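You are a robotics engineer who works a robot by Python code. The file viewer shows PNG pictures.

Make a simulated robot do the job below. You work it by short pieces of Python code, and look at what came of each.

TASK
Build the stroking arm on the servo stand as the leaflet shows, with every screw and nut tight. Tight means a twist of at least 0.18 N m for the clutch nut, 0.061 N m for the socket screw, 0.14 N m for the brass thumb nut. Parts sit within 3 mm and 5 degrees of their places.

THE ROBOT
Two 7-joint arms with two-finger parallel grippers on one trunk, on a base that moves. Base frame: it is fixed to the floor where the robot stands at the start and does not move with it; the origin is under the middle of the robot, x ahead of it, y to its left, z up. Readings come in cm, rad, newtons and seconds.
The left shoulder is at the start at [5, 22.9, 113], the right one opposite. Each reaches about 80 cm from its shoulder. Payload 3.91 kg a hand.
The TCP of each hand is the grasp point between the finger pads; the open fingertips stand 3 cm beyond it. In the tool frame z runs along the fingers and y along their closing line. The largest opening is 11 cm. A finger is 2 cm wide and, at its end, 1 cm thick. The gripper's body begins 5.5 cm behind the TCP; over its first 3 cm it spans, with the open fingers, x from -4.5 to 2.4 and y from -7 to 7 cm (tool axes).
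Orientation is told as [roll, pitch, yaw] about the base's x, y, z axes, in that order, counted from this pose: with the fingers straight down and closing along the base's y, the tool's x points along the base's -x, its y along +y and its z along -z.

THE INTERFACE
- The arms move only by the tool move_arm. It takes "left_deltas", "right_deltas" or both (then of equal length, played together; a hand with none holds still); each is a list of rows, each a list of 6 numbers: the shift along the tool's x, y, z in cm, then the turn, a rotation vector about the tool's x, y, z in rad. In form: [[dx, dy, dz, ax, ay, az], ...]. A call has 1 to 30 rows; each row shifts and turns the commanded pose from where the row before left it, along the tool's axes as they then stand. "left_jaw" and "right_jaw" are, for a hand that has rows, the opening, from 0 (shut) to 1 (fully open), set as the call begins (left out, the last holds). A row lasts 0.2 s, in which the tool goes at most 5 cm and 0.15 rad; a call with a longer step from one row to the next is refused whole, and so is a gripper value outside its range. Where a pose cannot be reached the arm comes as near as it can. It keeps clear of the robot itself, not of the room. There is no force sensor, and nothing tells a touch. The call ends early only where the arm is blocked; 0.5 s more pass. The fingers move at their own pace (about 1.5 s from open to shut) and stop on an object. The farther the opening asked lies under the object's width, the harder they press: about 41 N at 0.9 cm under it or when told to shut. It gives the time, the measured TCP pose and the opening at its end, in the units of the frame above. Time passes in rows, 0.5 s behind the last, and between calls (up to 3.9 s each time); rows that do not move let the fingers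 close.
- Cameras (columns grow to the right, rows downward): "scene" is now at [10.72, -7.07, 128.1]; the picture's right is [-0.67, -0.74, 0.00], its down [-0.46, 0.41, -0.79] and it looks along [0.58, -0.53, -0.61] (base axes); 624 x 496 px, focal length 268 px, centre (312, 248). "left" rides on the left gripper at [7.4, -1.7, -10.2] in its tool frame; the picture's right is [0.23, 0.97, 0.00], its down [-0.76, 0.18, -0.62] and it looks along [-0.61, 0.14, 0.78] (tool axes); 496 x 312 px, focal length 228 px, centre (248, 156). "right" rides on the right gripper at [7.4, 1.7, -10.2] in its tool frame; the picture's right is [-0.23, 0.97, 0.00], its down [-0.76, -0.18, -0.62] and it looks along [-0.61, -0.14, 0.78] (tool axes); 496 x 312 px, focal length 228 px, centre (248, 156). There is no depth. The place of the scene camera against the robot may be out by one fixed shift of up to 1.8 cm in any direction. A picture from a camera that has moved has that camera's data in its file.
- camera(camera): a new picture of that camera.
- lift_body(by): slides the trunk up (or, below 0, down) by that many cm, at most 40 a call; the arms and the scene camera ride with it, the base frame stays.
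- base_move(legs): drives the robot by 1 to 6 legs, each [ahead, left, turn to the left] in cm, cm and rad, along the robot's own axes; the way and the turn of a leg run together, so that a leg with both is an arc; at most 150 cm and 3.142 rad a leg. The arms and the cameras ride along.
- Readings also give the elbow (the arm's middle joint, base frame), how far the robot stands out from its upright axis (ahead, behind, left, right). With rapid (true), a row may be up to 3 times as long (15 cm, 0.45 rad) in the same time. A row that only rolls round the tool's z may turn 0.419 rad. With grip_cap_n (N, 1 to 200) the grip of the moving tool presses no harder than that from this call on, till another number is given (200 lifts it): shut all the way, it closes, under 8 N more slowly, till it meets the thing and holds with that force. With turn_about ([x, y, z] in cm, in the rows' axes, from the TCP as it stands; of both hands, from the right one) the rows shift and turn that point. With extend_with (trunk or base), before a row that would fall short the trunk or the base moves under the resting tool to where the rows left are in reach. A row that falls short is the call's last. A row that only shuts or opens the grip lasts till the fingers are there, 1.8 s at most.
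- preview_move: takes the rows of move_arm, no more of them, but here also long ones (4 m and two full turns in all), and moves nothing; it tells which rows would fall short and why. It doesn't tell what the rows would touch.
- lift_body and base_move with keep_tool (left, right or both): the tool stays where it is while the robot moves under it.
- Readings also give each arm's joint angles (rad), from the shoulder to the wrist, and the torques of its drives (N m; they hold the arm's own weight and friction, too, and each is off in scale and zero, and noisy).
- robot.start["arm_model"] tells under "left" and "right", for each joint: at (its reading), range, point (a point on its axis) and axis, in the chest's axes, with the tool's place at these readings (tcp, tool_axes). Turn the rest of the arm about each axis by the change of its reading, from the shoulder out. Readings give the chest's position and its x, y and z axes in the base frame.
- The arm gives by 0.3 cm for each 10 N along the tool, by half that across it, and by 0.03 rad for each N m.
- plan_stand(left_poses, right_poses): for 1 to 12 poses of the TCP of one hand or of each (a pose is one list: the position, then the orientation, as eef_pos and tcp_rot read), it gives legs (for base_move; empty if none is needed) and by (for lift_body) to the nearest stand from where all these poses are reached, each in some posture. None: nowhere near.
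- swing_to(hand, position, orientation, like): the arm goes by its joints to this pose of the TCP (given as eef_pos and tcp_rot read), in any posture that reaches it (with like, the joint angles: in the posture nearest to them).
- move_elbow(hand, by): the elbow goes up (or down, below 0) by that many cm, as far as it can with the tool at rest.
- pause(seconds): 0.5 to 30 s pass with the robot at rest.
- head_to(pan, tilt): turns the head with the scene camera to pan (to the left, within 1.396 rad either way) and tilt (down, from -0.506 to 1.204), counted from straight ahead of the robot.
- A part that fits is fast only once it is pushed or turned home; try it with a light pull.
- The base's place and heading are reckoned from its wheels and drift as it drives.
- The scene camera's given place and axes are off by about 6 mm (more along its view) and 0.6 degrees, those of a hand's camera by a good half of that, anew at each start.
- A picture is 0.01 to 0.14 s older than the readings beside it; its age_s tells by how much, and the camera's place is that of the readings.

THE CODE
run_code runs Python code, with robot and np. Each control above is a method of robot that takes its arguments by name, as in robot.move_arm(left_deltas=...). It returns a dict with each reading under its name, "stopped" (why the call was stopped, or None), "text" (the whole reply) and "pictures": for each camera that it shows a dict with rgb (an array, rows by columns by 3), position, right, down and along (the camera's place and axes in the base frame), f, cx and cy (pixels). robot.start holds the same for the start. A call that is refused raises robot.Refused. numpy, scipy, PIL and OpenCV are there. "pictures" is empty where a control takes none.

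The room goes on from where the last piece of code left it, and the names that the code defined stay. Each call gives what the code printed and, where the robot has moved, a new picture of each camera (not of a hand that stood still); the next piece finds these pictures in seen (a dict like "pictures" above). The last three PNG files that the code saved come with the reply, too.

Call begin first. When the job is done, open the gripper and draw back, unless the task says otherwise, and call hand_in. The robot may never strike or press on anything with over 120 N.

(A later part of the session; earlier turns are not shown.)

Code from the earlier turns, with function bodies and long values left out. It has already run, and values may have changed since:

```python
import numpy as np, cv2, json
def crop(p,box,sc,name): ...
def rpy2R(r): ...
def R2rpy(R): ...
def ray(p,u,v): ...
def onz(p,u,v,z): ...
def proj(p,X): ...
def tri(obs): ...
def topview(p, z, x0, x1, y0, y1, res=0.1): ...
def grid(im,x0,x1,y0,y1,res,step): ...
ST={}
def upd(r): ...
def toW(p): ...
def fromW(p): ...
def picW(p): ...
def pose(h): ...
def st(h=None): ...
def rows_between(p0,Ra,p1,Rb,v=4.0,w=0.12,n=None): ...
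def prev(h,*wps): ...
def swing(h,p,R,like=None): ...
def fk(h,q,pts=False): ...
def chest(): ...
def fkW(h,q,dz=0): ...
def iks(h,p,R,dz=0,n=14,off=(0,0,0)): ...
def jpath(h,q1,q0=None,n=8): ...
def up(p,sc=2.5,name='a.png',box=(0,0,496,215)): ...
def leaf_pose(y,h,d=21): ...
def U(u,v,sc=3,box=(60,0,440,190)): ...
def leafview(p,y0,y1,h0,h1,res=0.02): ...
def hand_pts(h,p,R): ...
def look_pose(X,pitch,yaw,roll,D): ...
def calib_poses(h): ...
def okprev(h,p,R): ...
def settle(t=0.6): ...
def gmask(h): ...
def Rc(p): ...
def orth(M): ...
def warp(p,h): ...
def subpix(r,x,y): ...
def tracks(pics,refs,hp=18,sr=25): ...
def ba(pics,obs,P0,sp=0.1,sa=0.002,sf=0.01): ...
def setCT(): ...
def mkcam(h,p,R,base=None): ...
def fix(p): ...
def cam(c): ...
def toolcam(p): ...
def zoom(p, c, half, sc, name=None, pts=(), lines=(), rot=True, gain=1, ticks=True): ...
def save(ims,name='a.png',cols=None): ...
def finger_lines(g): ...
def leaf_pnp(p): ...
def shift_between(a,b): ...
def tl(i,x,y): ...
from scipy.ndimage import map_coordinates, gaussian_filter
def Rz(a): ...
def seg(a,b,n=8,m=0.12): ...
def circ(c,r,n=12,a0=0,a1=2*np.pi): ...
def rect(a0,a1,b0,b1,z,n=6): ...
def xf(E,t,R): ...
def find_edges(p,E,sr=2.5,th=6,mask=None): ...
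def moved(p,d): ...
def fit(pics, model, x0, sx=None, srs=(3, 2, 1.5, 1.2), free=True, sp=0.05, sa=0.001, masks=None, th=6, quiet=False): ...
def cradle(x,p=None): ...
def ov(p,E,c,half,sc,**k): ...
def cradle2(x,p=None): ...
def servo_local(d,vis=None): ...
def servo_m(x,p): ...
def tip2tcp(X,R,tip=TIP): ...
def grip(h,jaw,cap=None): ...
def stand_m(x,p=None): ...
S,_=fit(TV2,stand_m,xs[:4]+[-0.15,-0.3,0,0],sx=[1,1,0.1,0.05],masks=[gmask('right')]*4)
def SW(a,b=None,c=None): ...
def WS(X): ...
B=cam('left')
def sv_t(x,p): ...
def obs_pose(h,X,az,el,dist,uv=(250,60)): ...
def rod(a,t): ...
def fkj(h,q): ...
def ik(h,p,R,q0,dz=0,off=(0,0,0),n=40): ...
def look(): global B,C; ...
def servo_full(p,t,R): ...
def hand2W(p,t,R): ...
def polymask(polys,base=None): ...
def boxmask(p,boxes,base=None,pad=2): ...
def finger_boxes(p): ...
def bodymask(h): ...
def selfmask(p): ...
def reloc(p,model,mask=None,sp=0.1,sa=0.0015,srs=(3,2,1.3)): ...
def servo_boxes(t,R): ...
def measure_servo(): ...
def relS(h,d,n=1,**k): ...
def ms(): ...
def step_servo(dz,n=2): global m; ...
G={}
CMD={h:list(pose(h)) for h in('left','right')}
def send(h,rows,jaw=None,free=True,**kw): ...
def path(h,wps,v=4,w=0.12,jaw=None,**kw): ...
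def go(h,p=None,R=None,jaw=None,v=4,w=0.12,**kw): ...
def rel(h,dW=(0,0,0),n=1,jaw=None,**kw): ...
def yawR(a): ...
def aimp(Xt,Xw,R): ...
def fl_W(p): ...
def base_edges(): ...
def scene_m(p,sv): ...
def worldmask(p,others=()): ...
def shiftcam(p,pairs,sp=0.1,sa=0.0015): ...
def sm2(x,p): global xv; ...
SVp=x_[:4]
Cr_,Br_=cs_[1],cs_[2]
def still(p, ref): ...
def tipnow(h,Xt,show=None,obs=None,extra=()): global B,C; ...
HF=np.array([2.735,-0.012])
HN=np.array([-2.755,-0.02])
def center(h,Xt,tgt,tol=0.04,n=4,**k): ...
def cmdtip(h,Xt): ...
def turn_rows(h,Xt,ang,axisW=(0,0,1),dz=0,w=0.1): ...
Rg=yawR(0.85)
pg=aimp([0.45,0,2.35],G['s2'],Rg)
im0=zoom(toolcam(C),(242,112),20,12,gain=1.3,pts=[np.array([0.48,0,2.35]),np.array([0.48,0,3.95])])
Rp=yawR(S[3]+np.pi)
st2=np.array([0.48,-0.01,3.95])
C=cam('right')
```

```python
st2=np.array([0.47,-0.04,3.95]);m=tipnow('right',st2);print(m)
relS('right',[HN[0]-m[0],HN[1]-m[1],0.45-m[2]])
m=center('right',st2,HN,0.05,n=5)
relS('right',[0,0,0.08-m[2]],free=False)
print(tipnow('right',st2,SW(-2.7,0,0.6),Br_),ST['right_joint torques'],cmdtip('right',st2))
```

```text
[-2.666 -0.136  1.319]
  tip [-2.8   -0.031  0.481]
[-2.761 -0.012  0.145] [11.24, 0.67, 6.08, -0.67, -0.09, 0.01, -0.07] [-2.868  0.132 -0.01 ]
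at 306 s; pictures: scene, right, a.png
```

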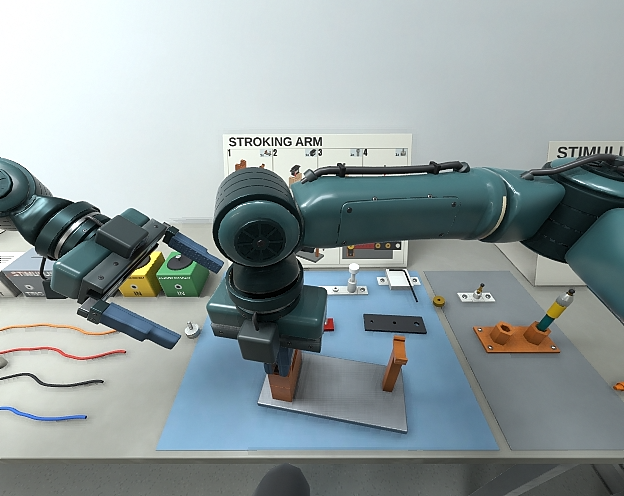

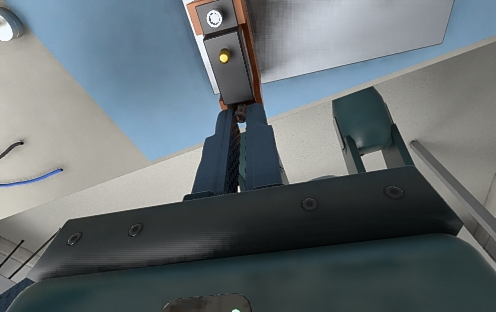

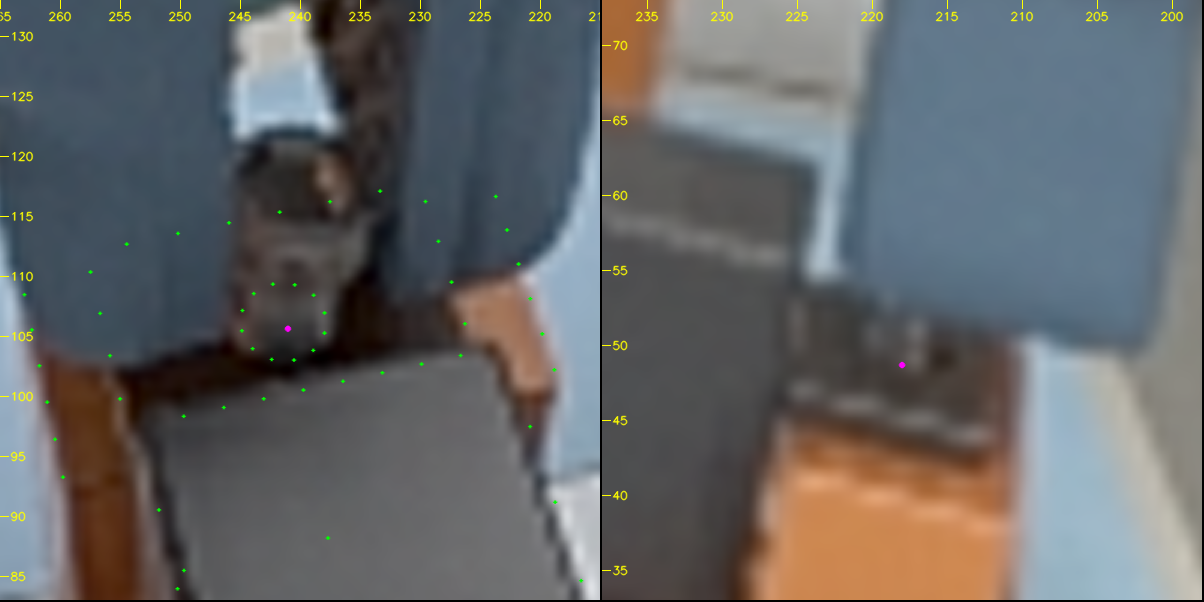

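```python
ims=[];z0=0.145
for i,dz in enumerate((0.25,0.25,0.2,0.13)):
    relS('right',[0,0,-dz],free=False);z0-=dz;m=tipnow('right',st2);print(m,round(z0,2),ST['right_joint torques'][:4])
    look();ims+=[zoom(C,(241,112),16,10,gain=1.4),zoom(B,(217,52),16,10,gain=1.3)]
    if m[2]-z0>0.17: break
save(ims,cols=4)
```

```text
[-2.695  0.01  -0.026] -0.11 [11.03, 0.51, 5.67, -0.3]
[-2.694  0.011 -0.037] -0.35 [9.1, 0.16, 3.82, -0.19]
at 306 s; pictures: scene, a.png
```

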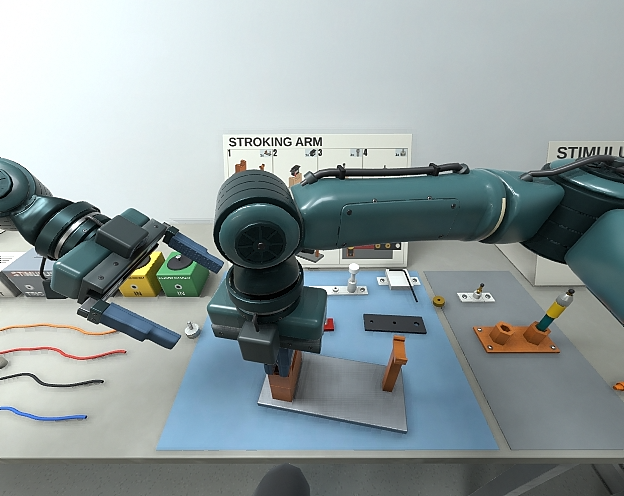

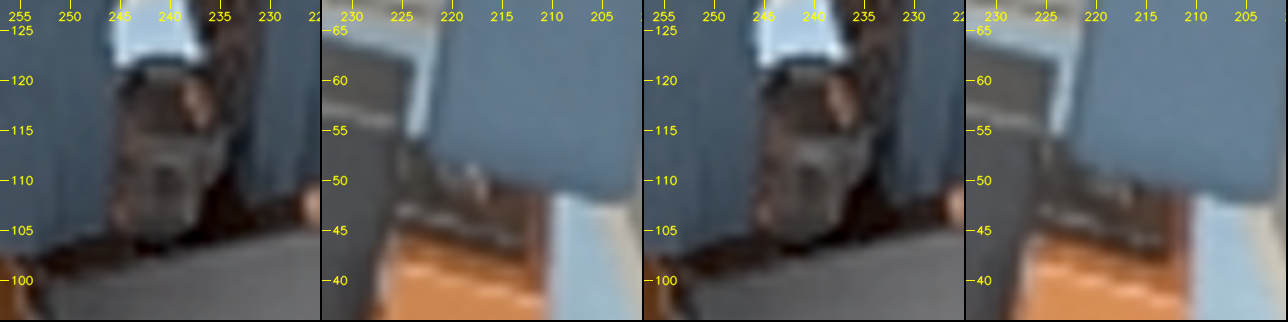

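```python
relS('right',[0,0,0.38],free=False);z0+=0.38
relS('right',[-0.08,-0.02,0],free=False);m=tipnow('right',st2);print(m)
ims=[]
for i,dz in enumerate((0.25,0.2,0.15,0.12)):
    relS('right',[0,0,-dz],free=False);z0-=dz;m=tipnow('right',st2);print(m,round(z0,2),ST['right_joint torques'][:4])
    look();ims+=[zoom(C,(241,112),16,10,gain=1.4),zoom(B,(217,52),16,10,gain=1.3)]
    if m[2]-z0>0.17: break
save(ims,cols=4)
```

```text
[-2.786 -0.015  0.013]
[-2.793 -0.006 -0.207] -0.22 [11.14, 0.35, 6.04, -0.33]
[-2.802  0.011 -0.439] -0.42 [11.04, 0.26, 6.09, -0.27]
[-2.824  0.035 -0.494] -0.57 [10.62, 0.25, 5.26, -1.42]
[-2.821  0.034 -0.489] -0.69 [9.78, -0.07, 4.55, -0.36]
at 309 s; pictures: scene, right, a.png
```

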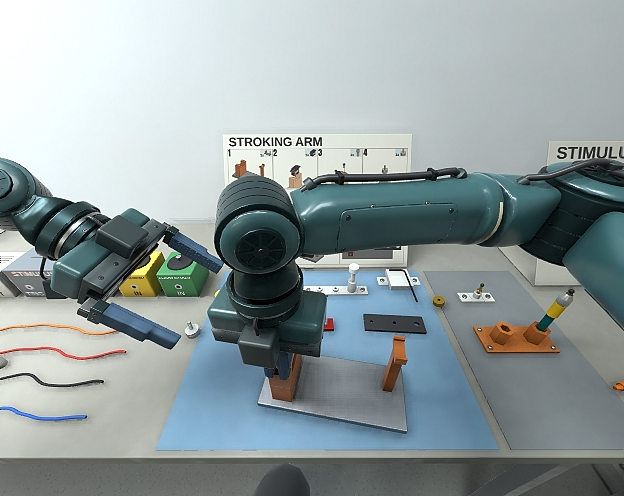

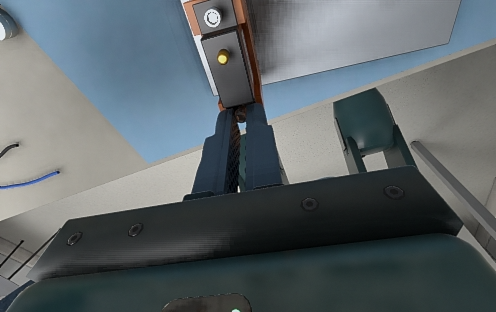

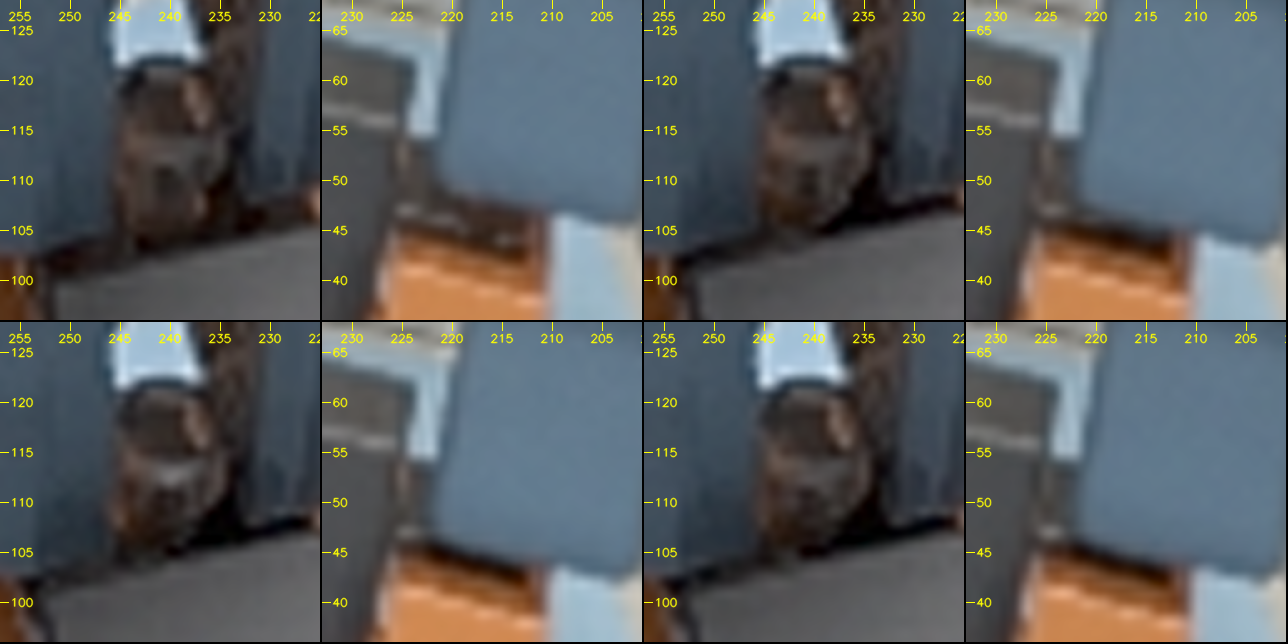

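```python
relS('right',[0.04,-0.03,0],free=False)
send('right',turn_rows('right',st2,-0.14,w=0.05),free=False);print(tipnow('right',st2),ST['right_joint torques'])
relS('right',[0,0,0.12],free=False);grip('right',0.14);relS('right',[-0.1,0,2.5],n=3)
B=cam('left');imB=zoom(B,(243,60),(40,18),15,gain=1.3)
path('right',[(CMD['right'][0]+[0,0,3],None),(SW(0,0,8),yawR(1.5)),(SW(3,0,7),yawR(S[3]))],v=3)
Rv=rpy2R([0,0.0,S[3]]);NV=[];ims=[]
for hl in (HF,HN):
    X=SW(hl[0],hl[1],1.08);go('right',aimp([5.2,2.0,2.0+(0 if hl is HF else 2.4)],X,Rv),Rv,v=2);C=cam('right');NV.append(C);print(CMD['right'][0])
    ims.append(zoom(C,proj(C,X).round(),12,25))
save([np.hstack(ims),imB],cols=1)
```

```text
[-2.811  0.034 -0.555] [10.77, 1.11, 4.75, -0.7, -0.53, -0.04, 0.0]
[57.868 -0.006 96.857]
[52.453  0.917 99.254]
at 321 s; pictures: scene, right, a.png
```

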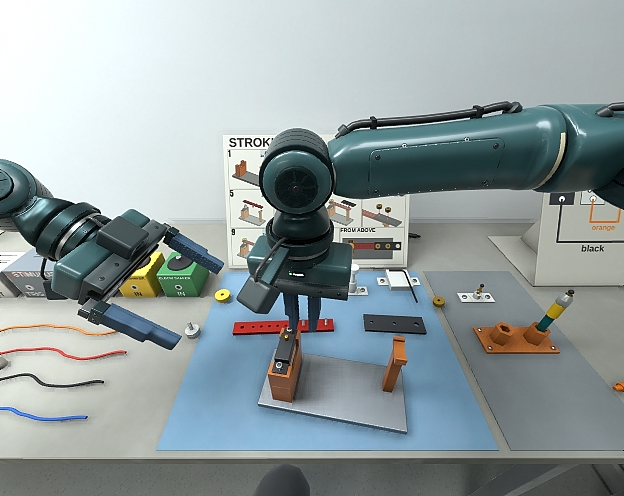

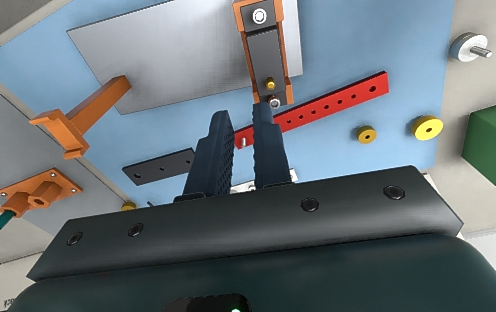

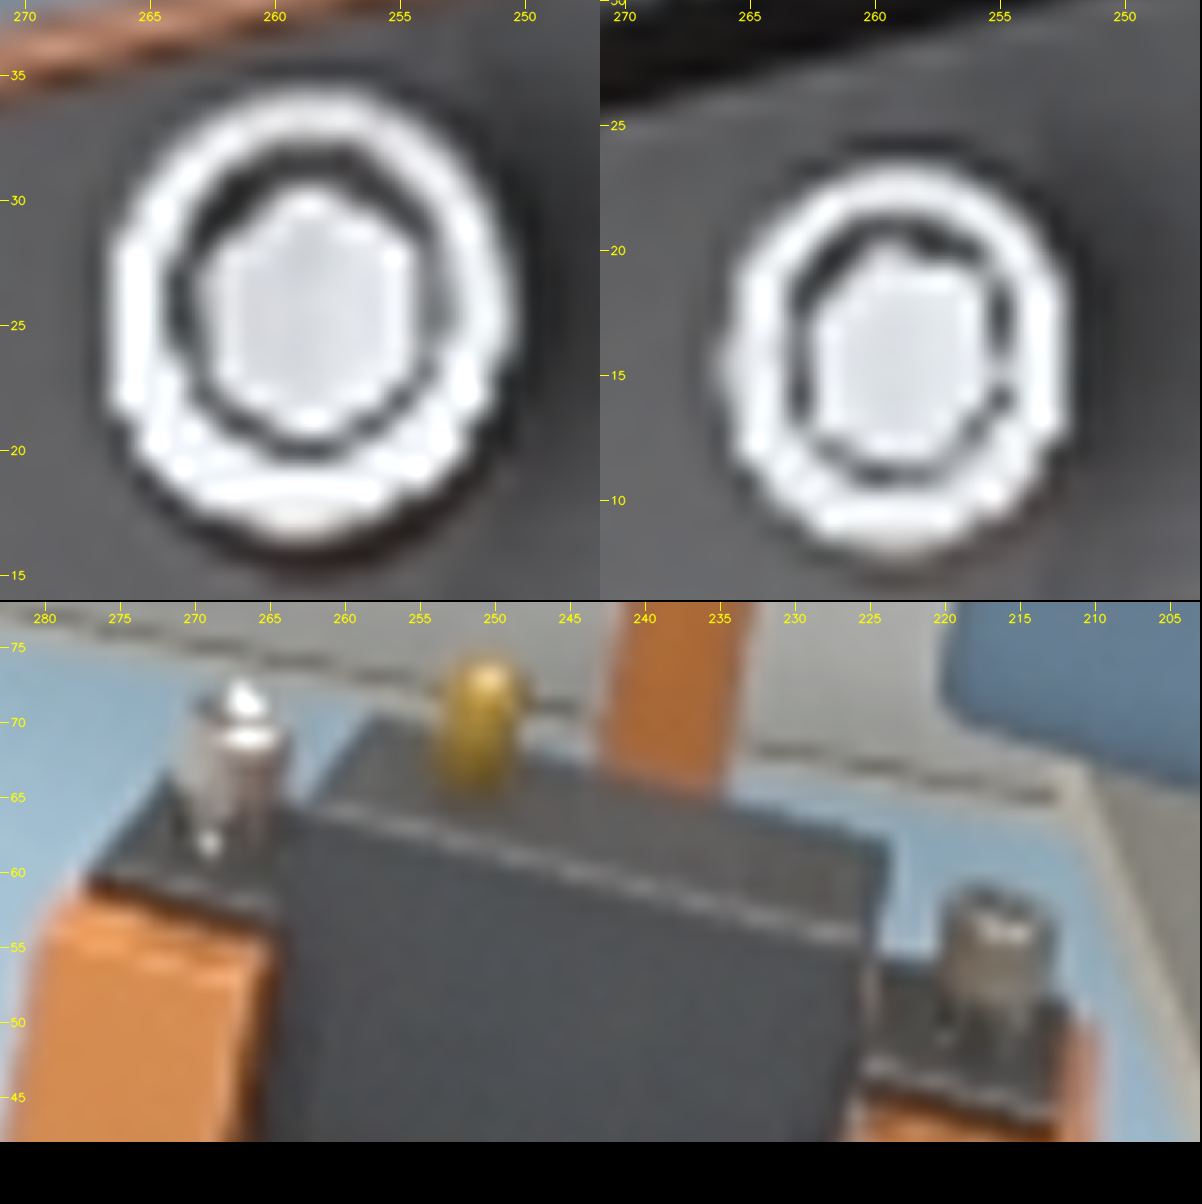

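```python
def hexangle(p,X,show=False):
    g=cv2.cvtColor(p['rgb'],cv2.COLOR_RGB2GRAY).astype(float);th=np.linspace(0,2*np.pi,72,endpoint=False)
    def ring(c,r): 
        uv=proj(p,c+r*np.stack([np.cos(th),np.sin(th),0*th],1));return map_coordinates(g,[uv[:,1],uv[:,0]],order=3)
    best=max(((ring(X+[a,b,0],0.32).mean()-ring(X+[a,b,0],0.42).mean(),a,b) for a in np.arange(-.2,.2,.02) for b in np.arange(-.2,.2,.02)))
    c=X+[best[1],best[2],0];out=[]
    for r in(0.17,0.19,0.21,0.23):
        z=(ring(c-[0,0,0.2],r)*np.exp(6j*th)).mean();out.append((round(abs(z),1),round(np.degrees(np.angle(z)/6),1)))
    return c,out
for c,hl in zip(NV,(HF,HN)): print(hexangle(c,SW(hl[0],hl[1],1.08)))
KG=np.array([67.3,-21.18,86.81]);Rg=yawR(0.005);pg=aimp([0,0,2.35],KG,Rg)
path('right',[(CMD['right'][0]+[0,0,5],None),([62,-19,104],Rg),(pg+[0,0,6],Rg),(pg+[0,0,1.2],Rg)],jaw=0.15,v=3)
C=cam('right');KL=[[G['ktip'],[74.39,-21.15,86.81],G['kshort']]]
save([zoom(C,(245,130),(70,60),8,lines=KL,gain=1.3)]);print(C['R'].T@(KG-C['tcp']))
```

```text
(array([53.072,  2.863, 94.847]), [(np.float64(3.7), np.float64(-23.6)), (np.float64(6.2), np.float64(-18.6)), (np.float64(7.0), np.float64(-15.5)), (np.float64(5.8), np.float64(-16.0))])
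(array([47.585,  3.855, 94.847]), [(np.float64(2.4), np.float64(-17.2)), (np.float64(7.1), np.float64(-9.9)), (np.float64(11.9), np.float64(-7.8)), (np.float64(12.6), np.float64(-7.1))])
[-0.049  0.146  3.663]
at 324 s; pictures: scene, right, a.png
```

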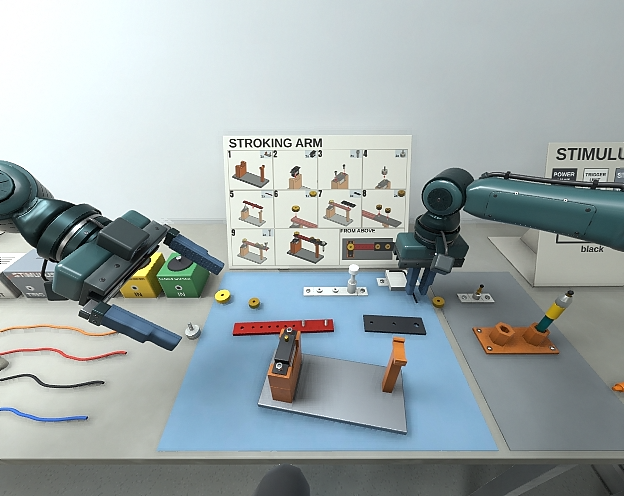

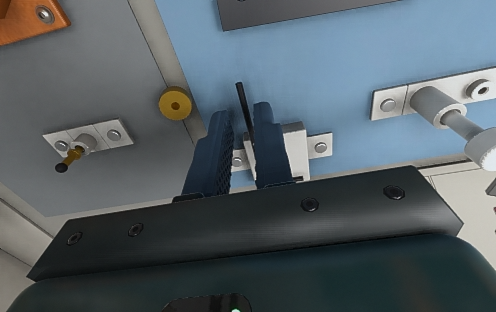

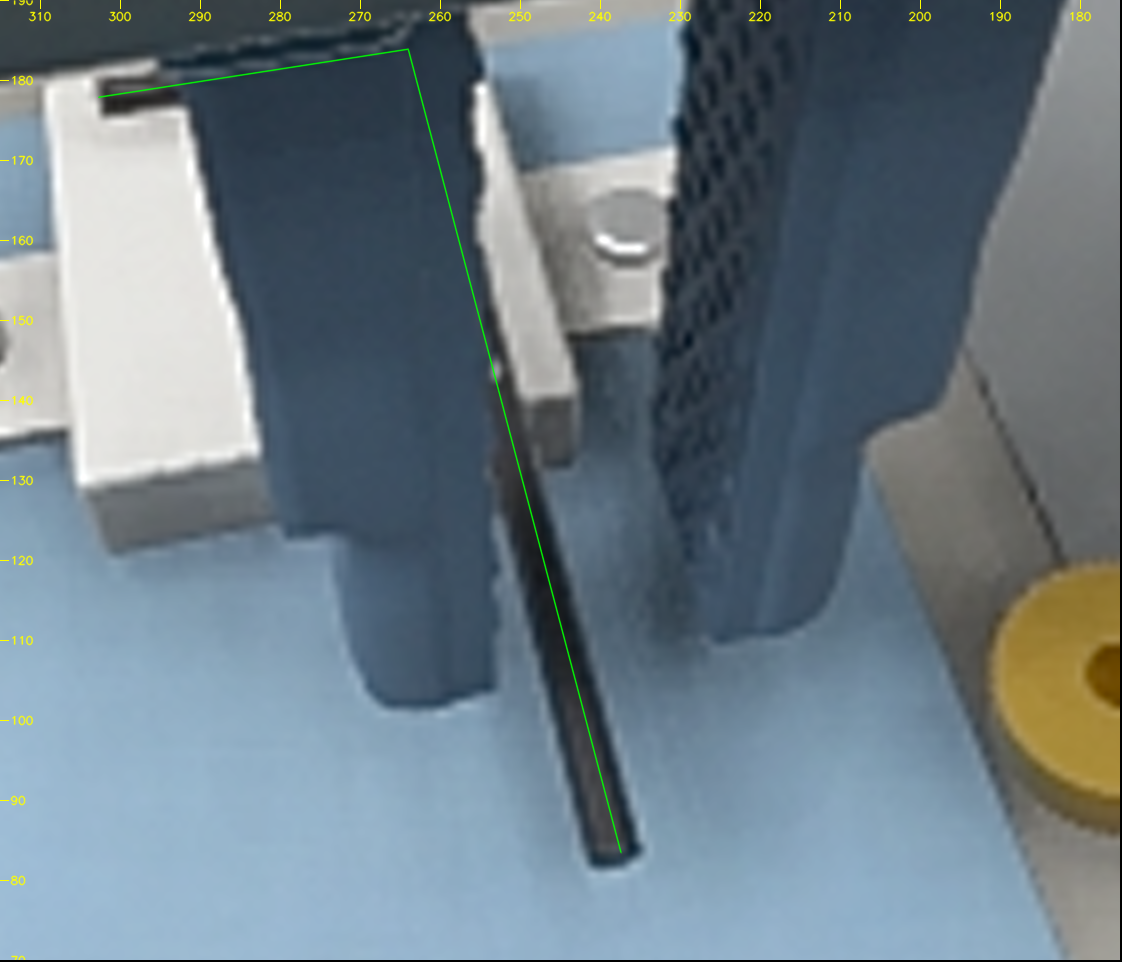

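```python
send('right',[[0,0.095,0.64,0,0,0]]*2,free=False);C=cam('right');im0=zoom(C,(245,130),(60,55),5,lines=KL,gain=1.3);print(C['R'].T@(KG-C['tcp']))
print(grip('right',0,20));C=cam('right');im1=zoom(C,(245,130),(60,55),5,lines=KL,gain=1.3);KEYGRASP=(C['tcp'].copy(),C['R'].copy(),[x.copy() for x in CMD['right']])
rel('right',[0,0,1.0],n=3);rel('right',[-2,0,6],n=4);C=cam('right');st('right')
save([im0,im1,zoom(C,(245,130),(60,55),5,gain=1.3)],cols=2)
```

```text
[-0.059  0.012  2.303]
0.37
right pos [ 65.29 -21.11  96.29] rpy [-0.001 -0.003  0.008] gap 0.37 q [1.688, 0.784, -1.676, 1.667, 1.649, -1.541, 0.873] elb [ 45. -43. 116.]
t 328.8 chest [ 16.37   0.53 113.34]
at 329 s; pictures: scene, right, a.png
```

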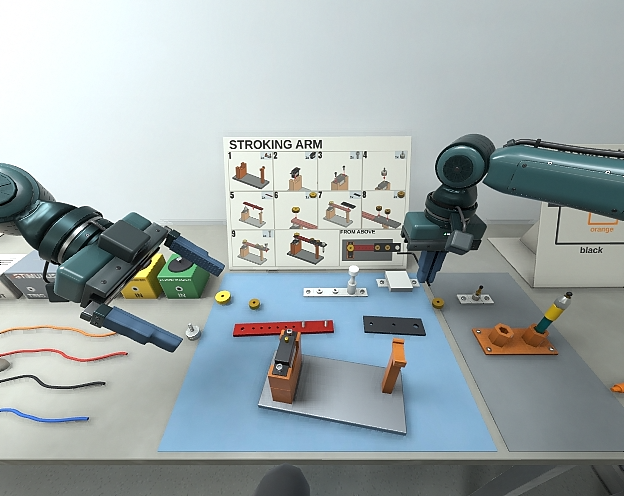

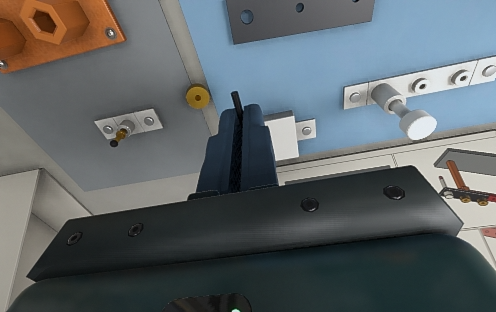

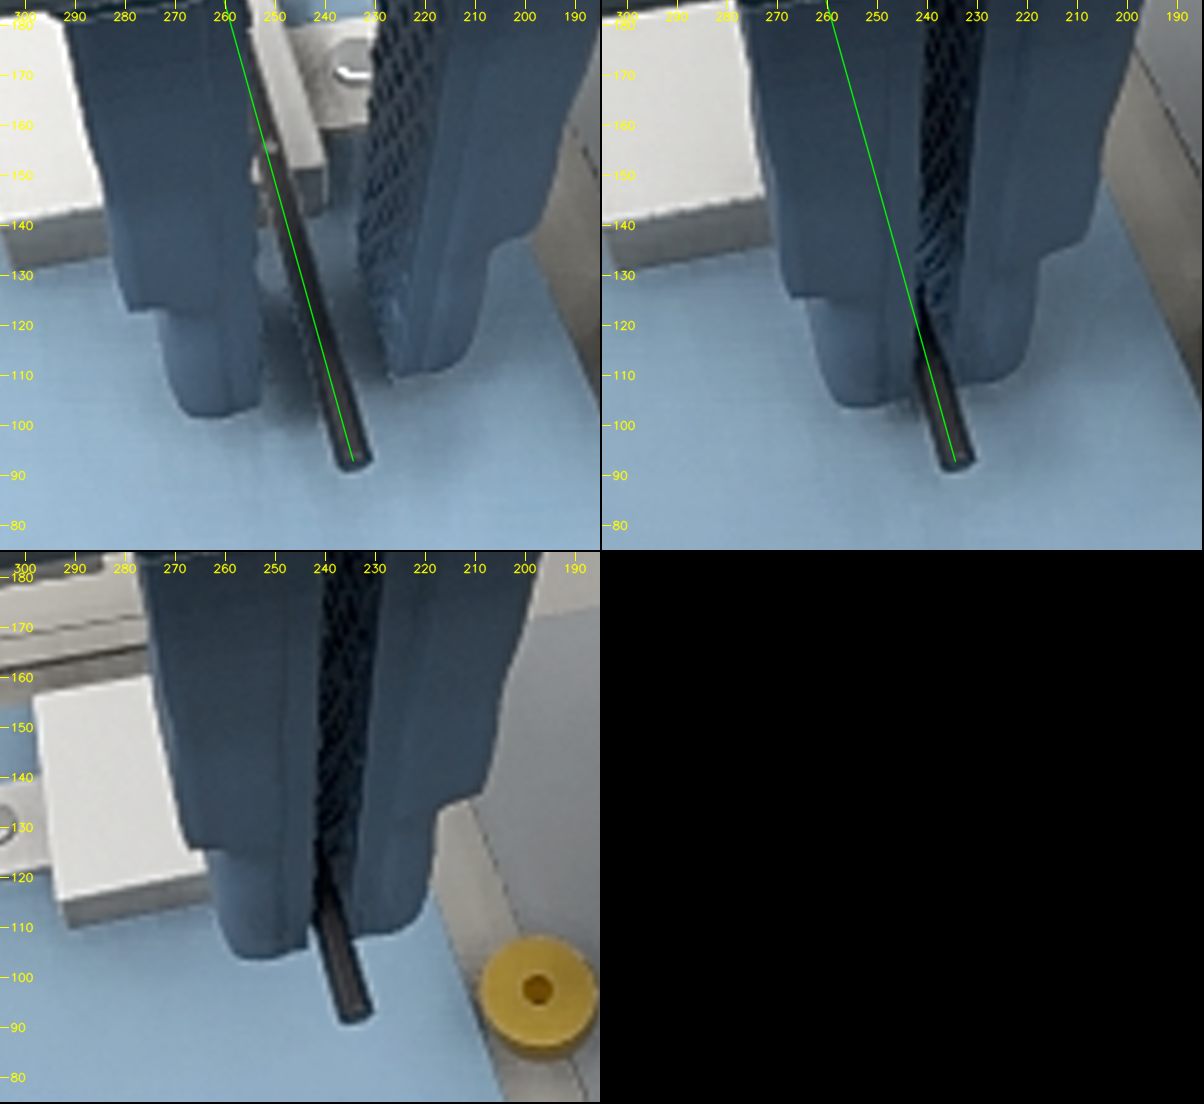

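```python
Kt={'tip':KEYGRASP[1].T@(G['ktip']-KEYGRASP[0]),'bend':KEYGRASP[1].T@(np.array([74.39,-21.15,86.81])-KEYGRASP[0]),'short':KEYGRASP[1].T@(G['kshort']-KEYGRASP[0])};print(Kt)
RH=yawR(np.pi/2);pH=np.array([61,-8,103.3])
RL=np.array([[-1,0,0],[0,0,-1],[0,-1,0.]]).T;print(np.linalg.det(RL))
bendW=pH+RH@Kt['bend'];pL=aimp([0,0,0.8],bendW,RL);print(bendW,pL)
print(ik('left',pL,RL,ST['left_joint angles']),ik('left',pL+[0,8,0],RL,ST['left_joint angles']),ik('right',pH,RH,ST['right_joint angles']))
prev('left',([58,20,107],rpy2R([-0.9,0,-0.3])),(pL+[0,10,0],RL))
```

```text
{'tip': array([2.137, 0.019, 2.299]), 'bend': array([-7.142, -0.006,  2.318]), 'short': array([-7.166,  3.368,  2.307])}
1.0
[ 61.006  -0.858 100.982] [ 61.006  -0.058 100.982]
(array([ 0.751,  0.606, -0.868,  1.768,  2.258, -0.758,  0.354]), np.float64(3.0640746486893414e-14), np.float64(0.6044472442070026)) (array([ 0.644,  0.753, -0.701,  1.772,  2.373, -0.931,  0.279]), np.float64(1.7789828633479962e-14), np.float64(0.48958574543630196)) (array([ 1.891,  0.492, -1.695,  1.709,  1.854, -1.562, -0.372]), np.float64(4.088436505173103e-14), np.float64(0.44516894949534436))
every row is in reach
at 329 s; pictures: scene
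```

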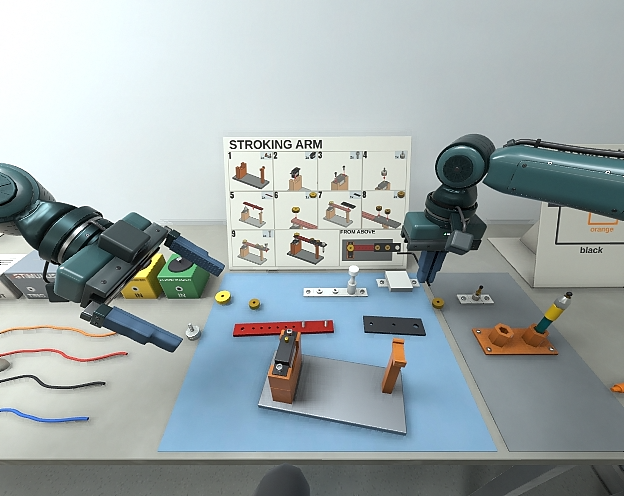

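```python
pH=np.array([61,-8,107.3]);bendW=pH+RH@Kt['bend'];pL=aimp([0,0,0.8],bendW,RL)
path('right',[([63,-19,105],None),(pH,RH)],v=3,w=0.1)
go('left',[58,19,109],rpy2R([-0.9,0,-0.3]),jaw=0.25,v=3);st('left')
go('left',pL+[0,7,0],RL,v=3);st()
look()
KW=lambda C:[[C['tcp']+C['R']@Kt[k] for k in('tip','bend','short')]]
A=cam('scene')
save([zoom(B,(240,90),(90,80),4,lines=KW(C),gain=1.2),zoom(A,(300,225),(90,80),4)])
```

```text
left pos [ 57.9   19.05 109.17] rpy [-0.898 -0.001 -0.296] gap 2.71 q [1.808, 1.072, -1.642, 1.717, 2.55, -1.374, 0.316] elb [ 38.  49. 117.]
t 336.1 chest [ 16.37   0.53 113.29]
left pos [ 60.99   6.78 105.1 ] rpy [-1.569 -0.005  0.   ] gap 2.71 q [1.073, 0.913, -1.189, 1.819, 2.791, -0.731, 0.072] elb [ 40.  47. 104.]
right pos [ 60.9   -8.09 107.26] rpy [-0.003  0.002  1.568] gap 0.37 q [1.806, 0.476, -1.468, 1.66, 1.798, -1.761, -0.351] elb [ 49. -35. 120.]
t 337.9 chest [ 16.31   0.46 113.29]
at 338 s; pictures: scene, right, left, a.png
```

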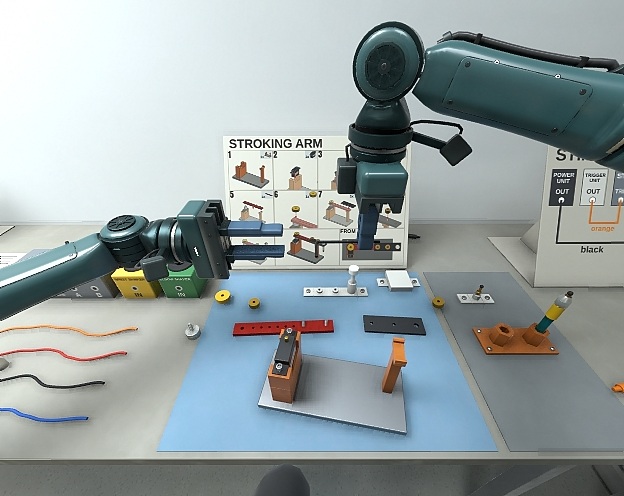

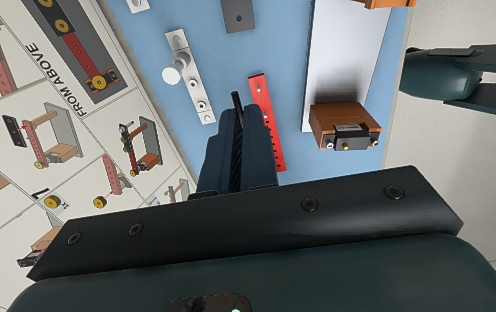

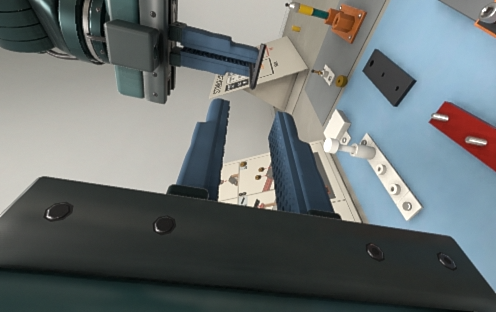

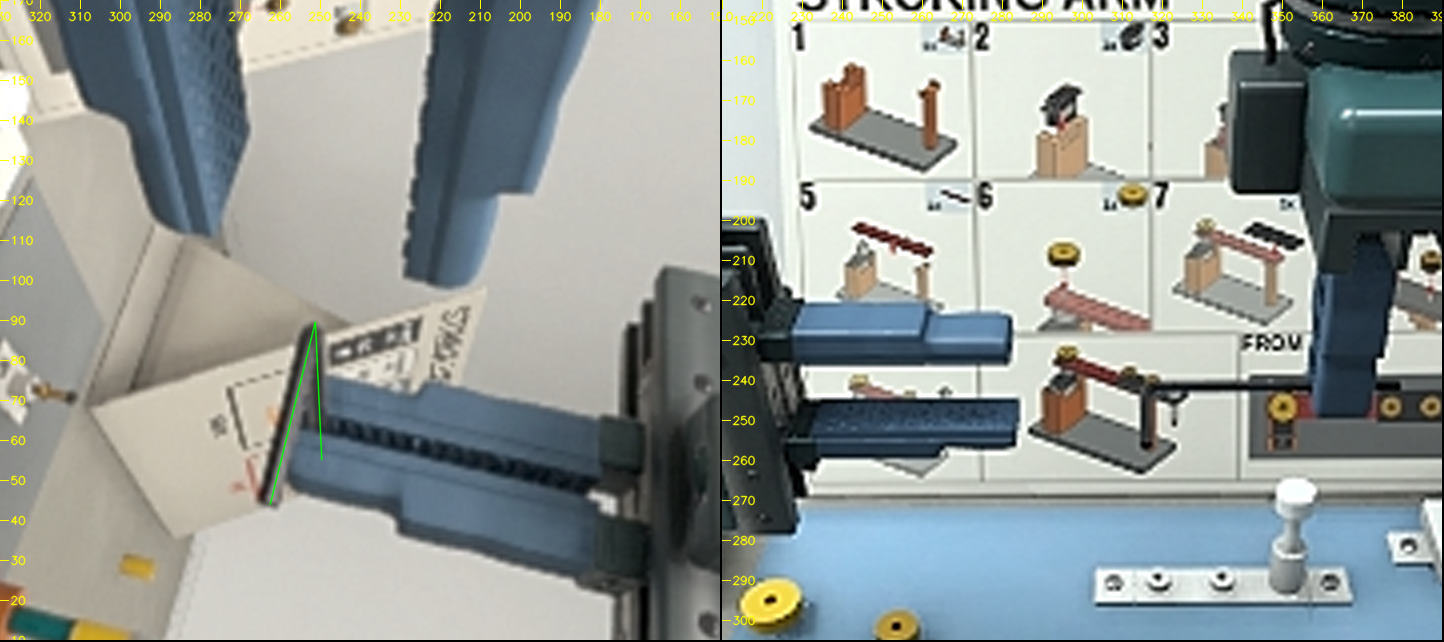

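```python
look()
pL=aimp([0,0,0.0],bendW+[0,0,-0.08],RL);print(okprev('left',pL,RL))
go('left',pL,RL,v=1.5,jaw=0.15);look();st()
print('in left tool',[(k,(B['R'].T@(C['tcp']+C['R']@Kt[k]-B['tcp'])).round(2)) for k in Kt])
A=cam('scene')
tb=toolcam(B)
save([zoom(tb,(248,115),(55,55),6.5,lines=[[[0,0,9.28],[0,0,0],[3.37,0,0]]],gain=1.3),zoom(A,(325,235),(55,55),6.5)])
```

```text
(True, 'every row is in reach')
left pos [ 61.12  -0.92 104.93] rpy [-1.571 -0.005  0.   ] gap 1.68 q [0.962, 0.668, -1.051, 1.799, 2.426, -0.639, 0.337] elb [ 43.  41. 100.]
right pos [ 60.88  -8.08 107.25] rpy [-0.005  0.002  1.568] gap 0.37 q [1.803, 0.478, -1.47, 1.663, 1.794, -1.758, -0.351] elb [ 49. -35. 120.]
t 339.6 chest [ 16.33   0.42 113.38]
in left tool [('tip', array([0.08, 0.01, 9.28])), ('bend', array([0.03, 0.06, 0.01])), ('short', array([ 3.41,  0.05, -0.03]))]
at 340 s; pictures: scene, left, a.png
```

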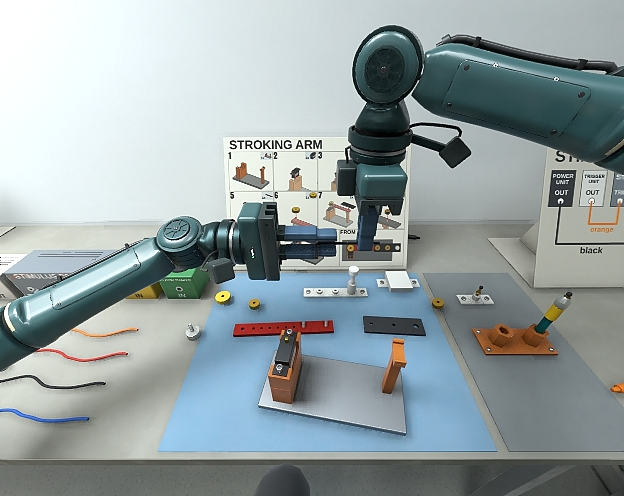

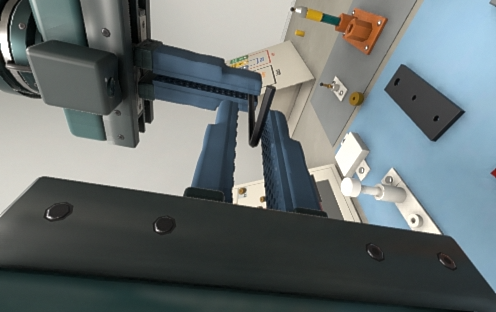

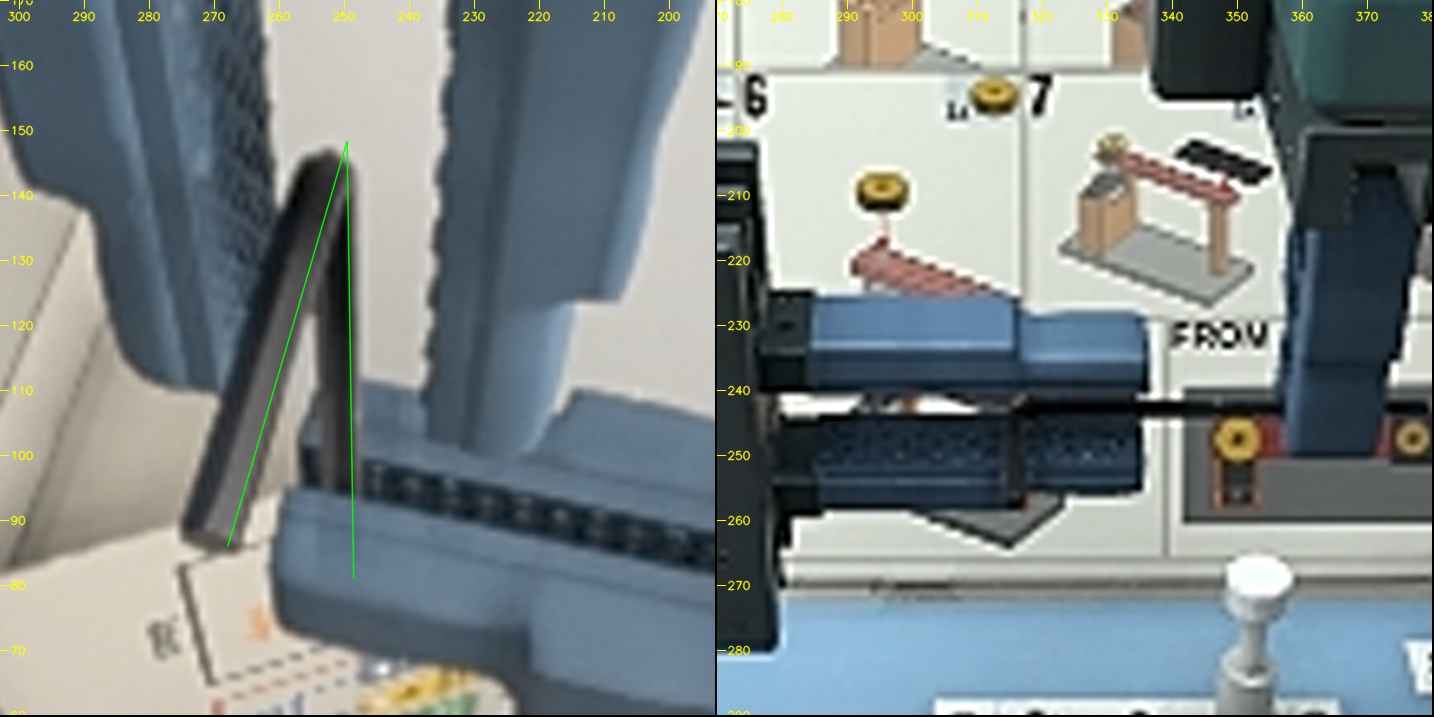

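```python
send('left',[[0,0.14,0,0,0,0]],free=False);B=cam('left');KLt=[[[0,0,9.28],[0,0,0],[3.37,0,0]]]
im0=zoom(toolcam(B),(252,110),(35,50),6.5,lines=KLt,gain=1.3)
print(grip('left',0,200));send('left',[[0]*6]*3,free=False);B=cam('left');im1=zoom(toolcam(B),(252,110),(35,50),6.5,lines=KLt,gain=1.3)
HANDOVER={h:[x.copy() for x in CMD[h]] for h in CMD}
if 0.2<ST['left_finger_gap']<0.45:
    grip('right',0.2);rel('right',[0,-2,4],n=3);rel('right',[0,-8,0],n=3)
B=cam('left');save([im0,im1,zoom(toolcam(B),(252,110),(35,50),6.5,lines=KLt,gain=1.3)]);st()
```

```text
0.37
left pos [ 61.09  -0.78 104.84] rpy [-1.571 -0.006  0.001] gap 0.32 q [0.96, 0.672, -1.049, 1.803, 2.426, -0.639, 0.337] elb [43. 41. 99.]
right pos [ 61.15 -18.2  111.17] rpy [-0.005  0.001  1.569] gap 2.24 q [1.911, 0.731, -1.489, 1.695, 1.866, -1.838, -0.553] elb [ 44. -42. 122.]
t 344.5 chest [ 16.24   0.49 113.3 ]
at 344 s; pictures: scene, right, left, a.png
```

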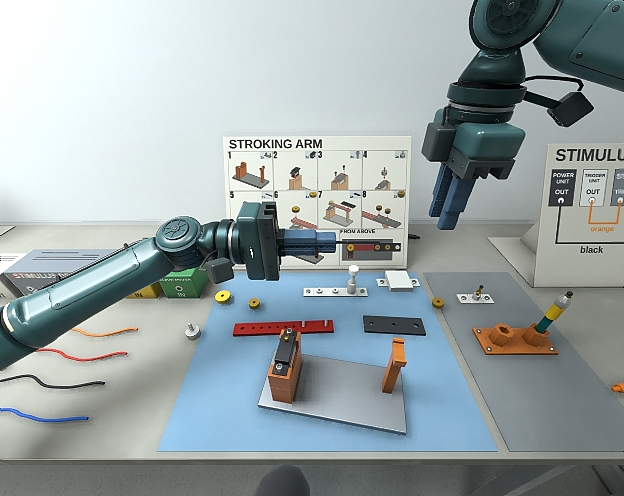

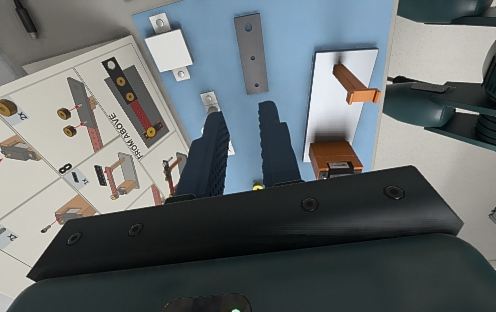

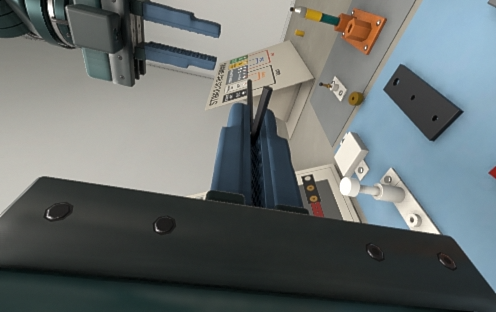

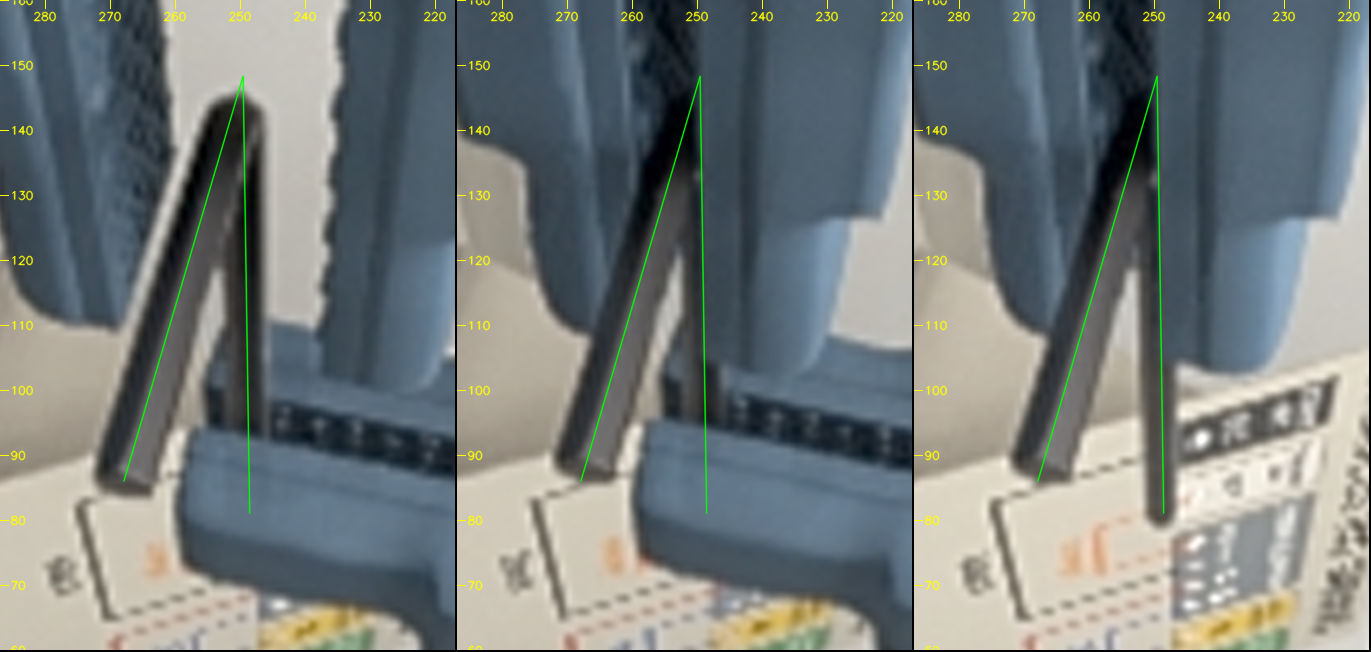

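```python
kt=np.array([0.0,0.03,9.28]);SF=np.array([2.735,-0.01,1.08]);SN=np.array([-2.77,-0.005,1.08])
path('left',[([60,3,110],None),([56,4,111],rpy2R([-0.7,0,0])),(aimp(kt,SW(SF+[0,0,5]),yawR(0)),yawR(0))],v=3,w=0.1);st('left')
go('left',aimp(kt,SW(SF+[0,0,1.5]),yawR(S[3])),yawR(S[3]),v=2)
po,Ro=obs_pose('right',SW(SF+[-0.5,0,0.3]),1.62,0.36,23.5,(250,55));print(po,hand_pts('right',po,Ro).round(1),okprev('right',po,Ro))
path('right',[(po+[0,-6,4],Ro),(po,Ro)],jaw=1,v=3);st();look()
Cr=reloc(C,lambda q:scene_m(q,SVp),worldmask(C),srs=(2.5,1.5,1))
save([ov(Cr,scene_m(Cr,SVp),proj(Cr,SW(0.5,0,1.5)).round(),50,9,gain=1.3,pts=[B['tcp']+B['R']@kt,SW(SF),SW(SN)])])
```

```text
left pos [ 53.23   2.93 109.2 ] rpy [ 0.002 -0.003  0.003] gap 0.32 q [2.021, 0.36, -1.59, 1.819, 2.011, -1.604, 1.463] elb [ 48.  32. 127.]
t 348.7 chest [ 16.34   0.55 113.49]
[ 54.4    -6.162 103.359] [[ 47.2  -5.  100.8]
 [ 47.1  -3.9 102.4]
 [ 61.2  -3.6 100.8]
 [ 61.1  -2.4 102.4]
 [ 47.6  -8.8 110.2]
 [ 61.6  -7.3 110.2]
 [ 48.  -12.7 104.6]
 [ 62.  -11.3 104.6]
 [ 53.4 -19.4 100.4]] (True, 'every row is in reach')
left pos [ 53.22   2.8  105.62] rpy [ 0.005 -0.003 -0.174] gap 0.32 q [1.962, 0.36, -1.625, 1.864, 1.941, -1.55, 1.316] elb [ 49.  32. 125.]
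right pos [ 54.48  -6.33 103.28] rpy [ 0.003 -0.961  1.672] gap 11.0 q [1.415, 0.979, -1.358, 2.065, 2.154, -0.92, -0.78] elb [ 40. -47. 111.]
t 352.4 chest [ 16.31   0.38 113.38]
at 352 s; pictures: scene, right, left, a.png
```

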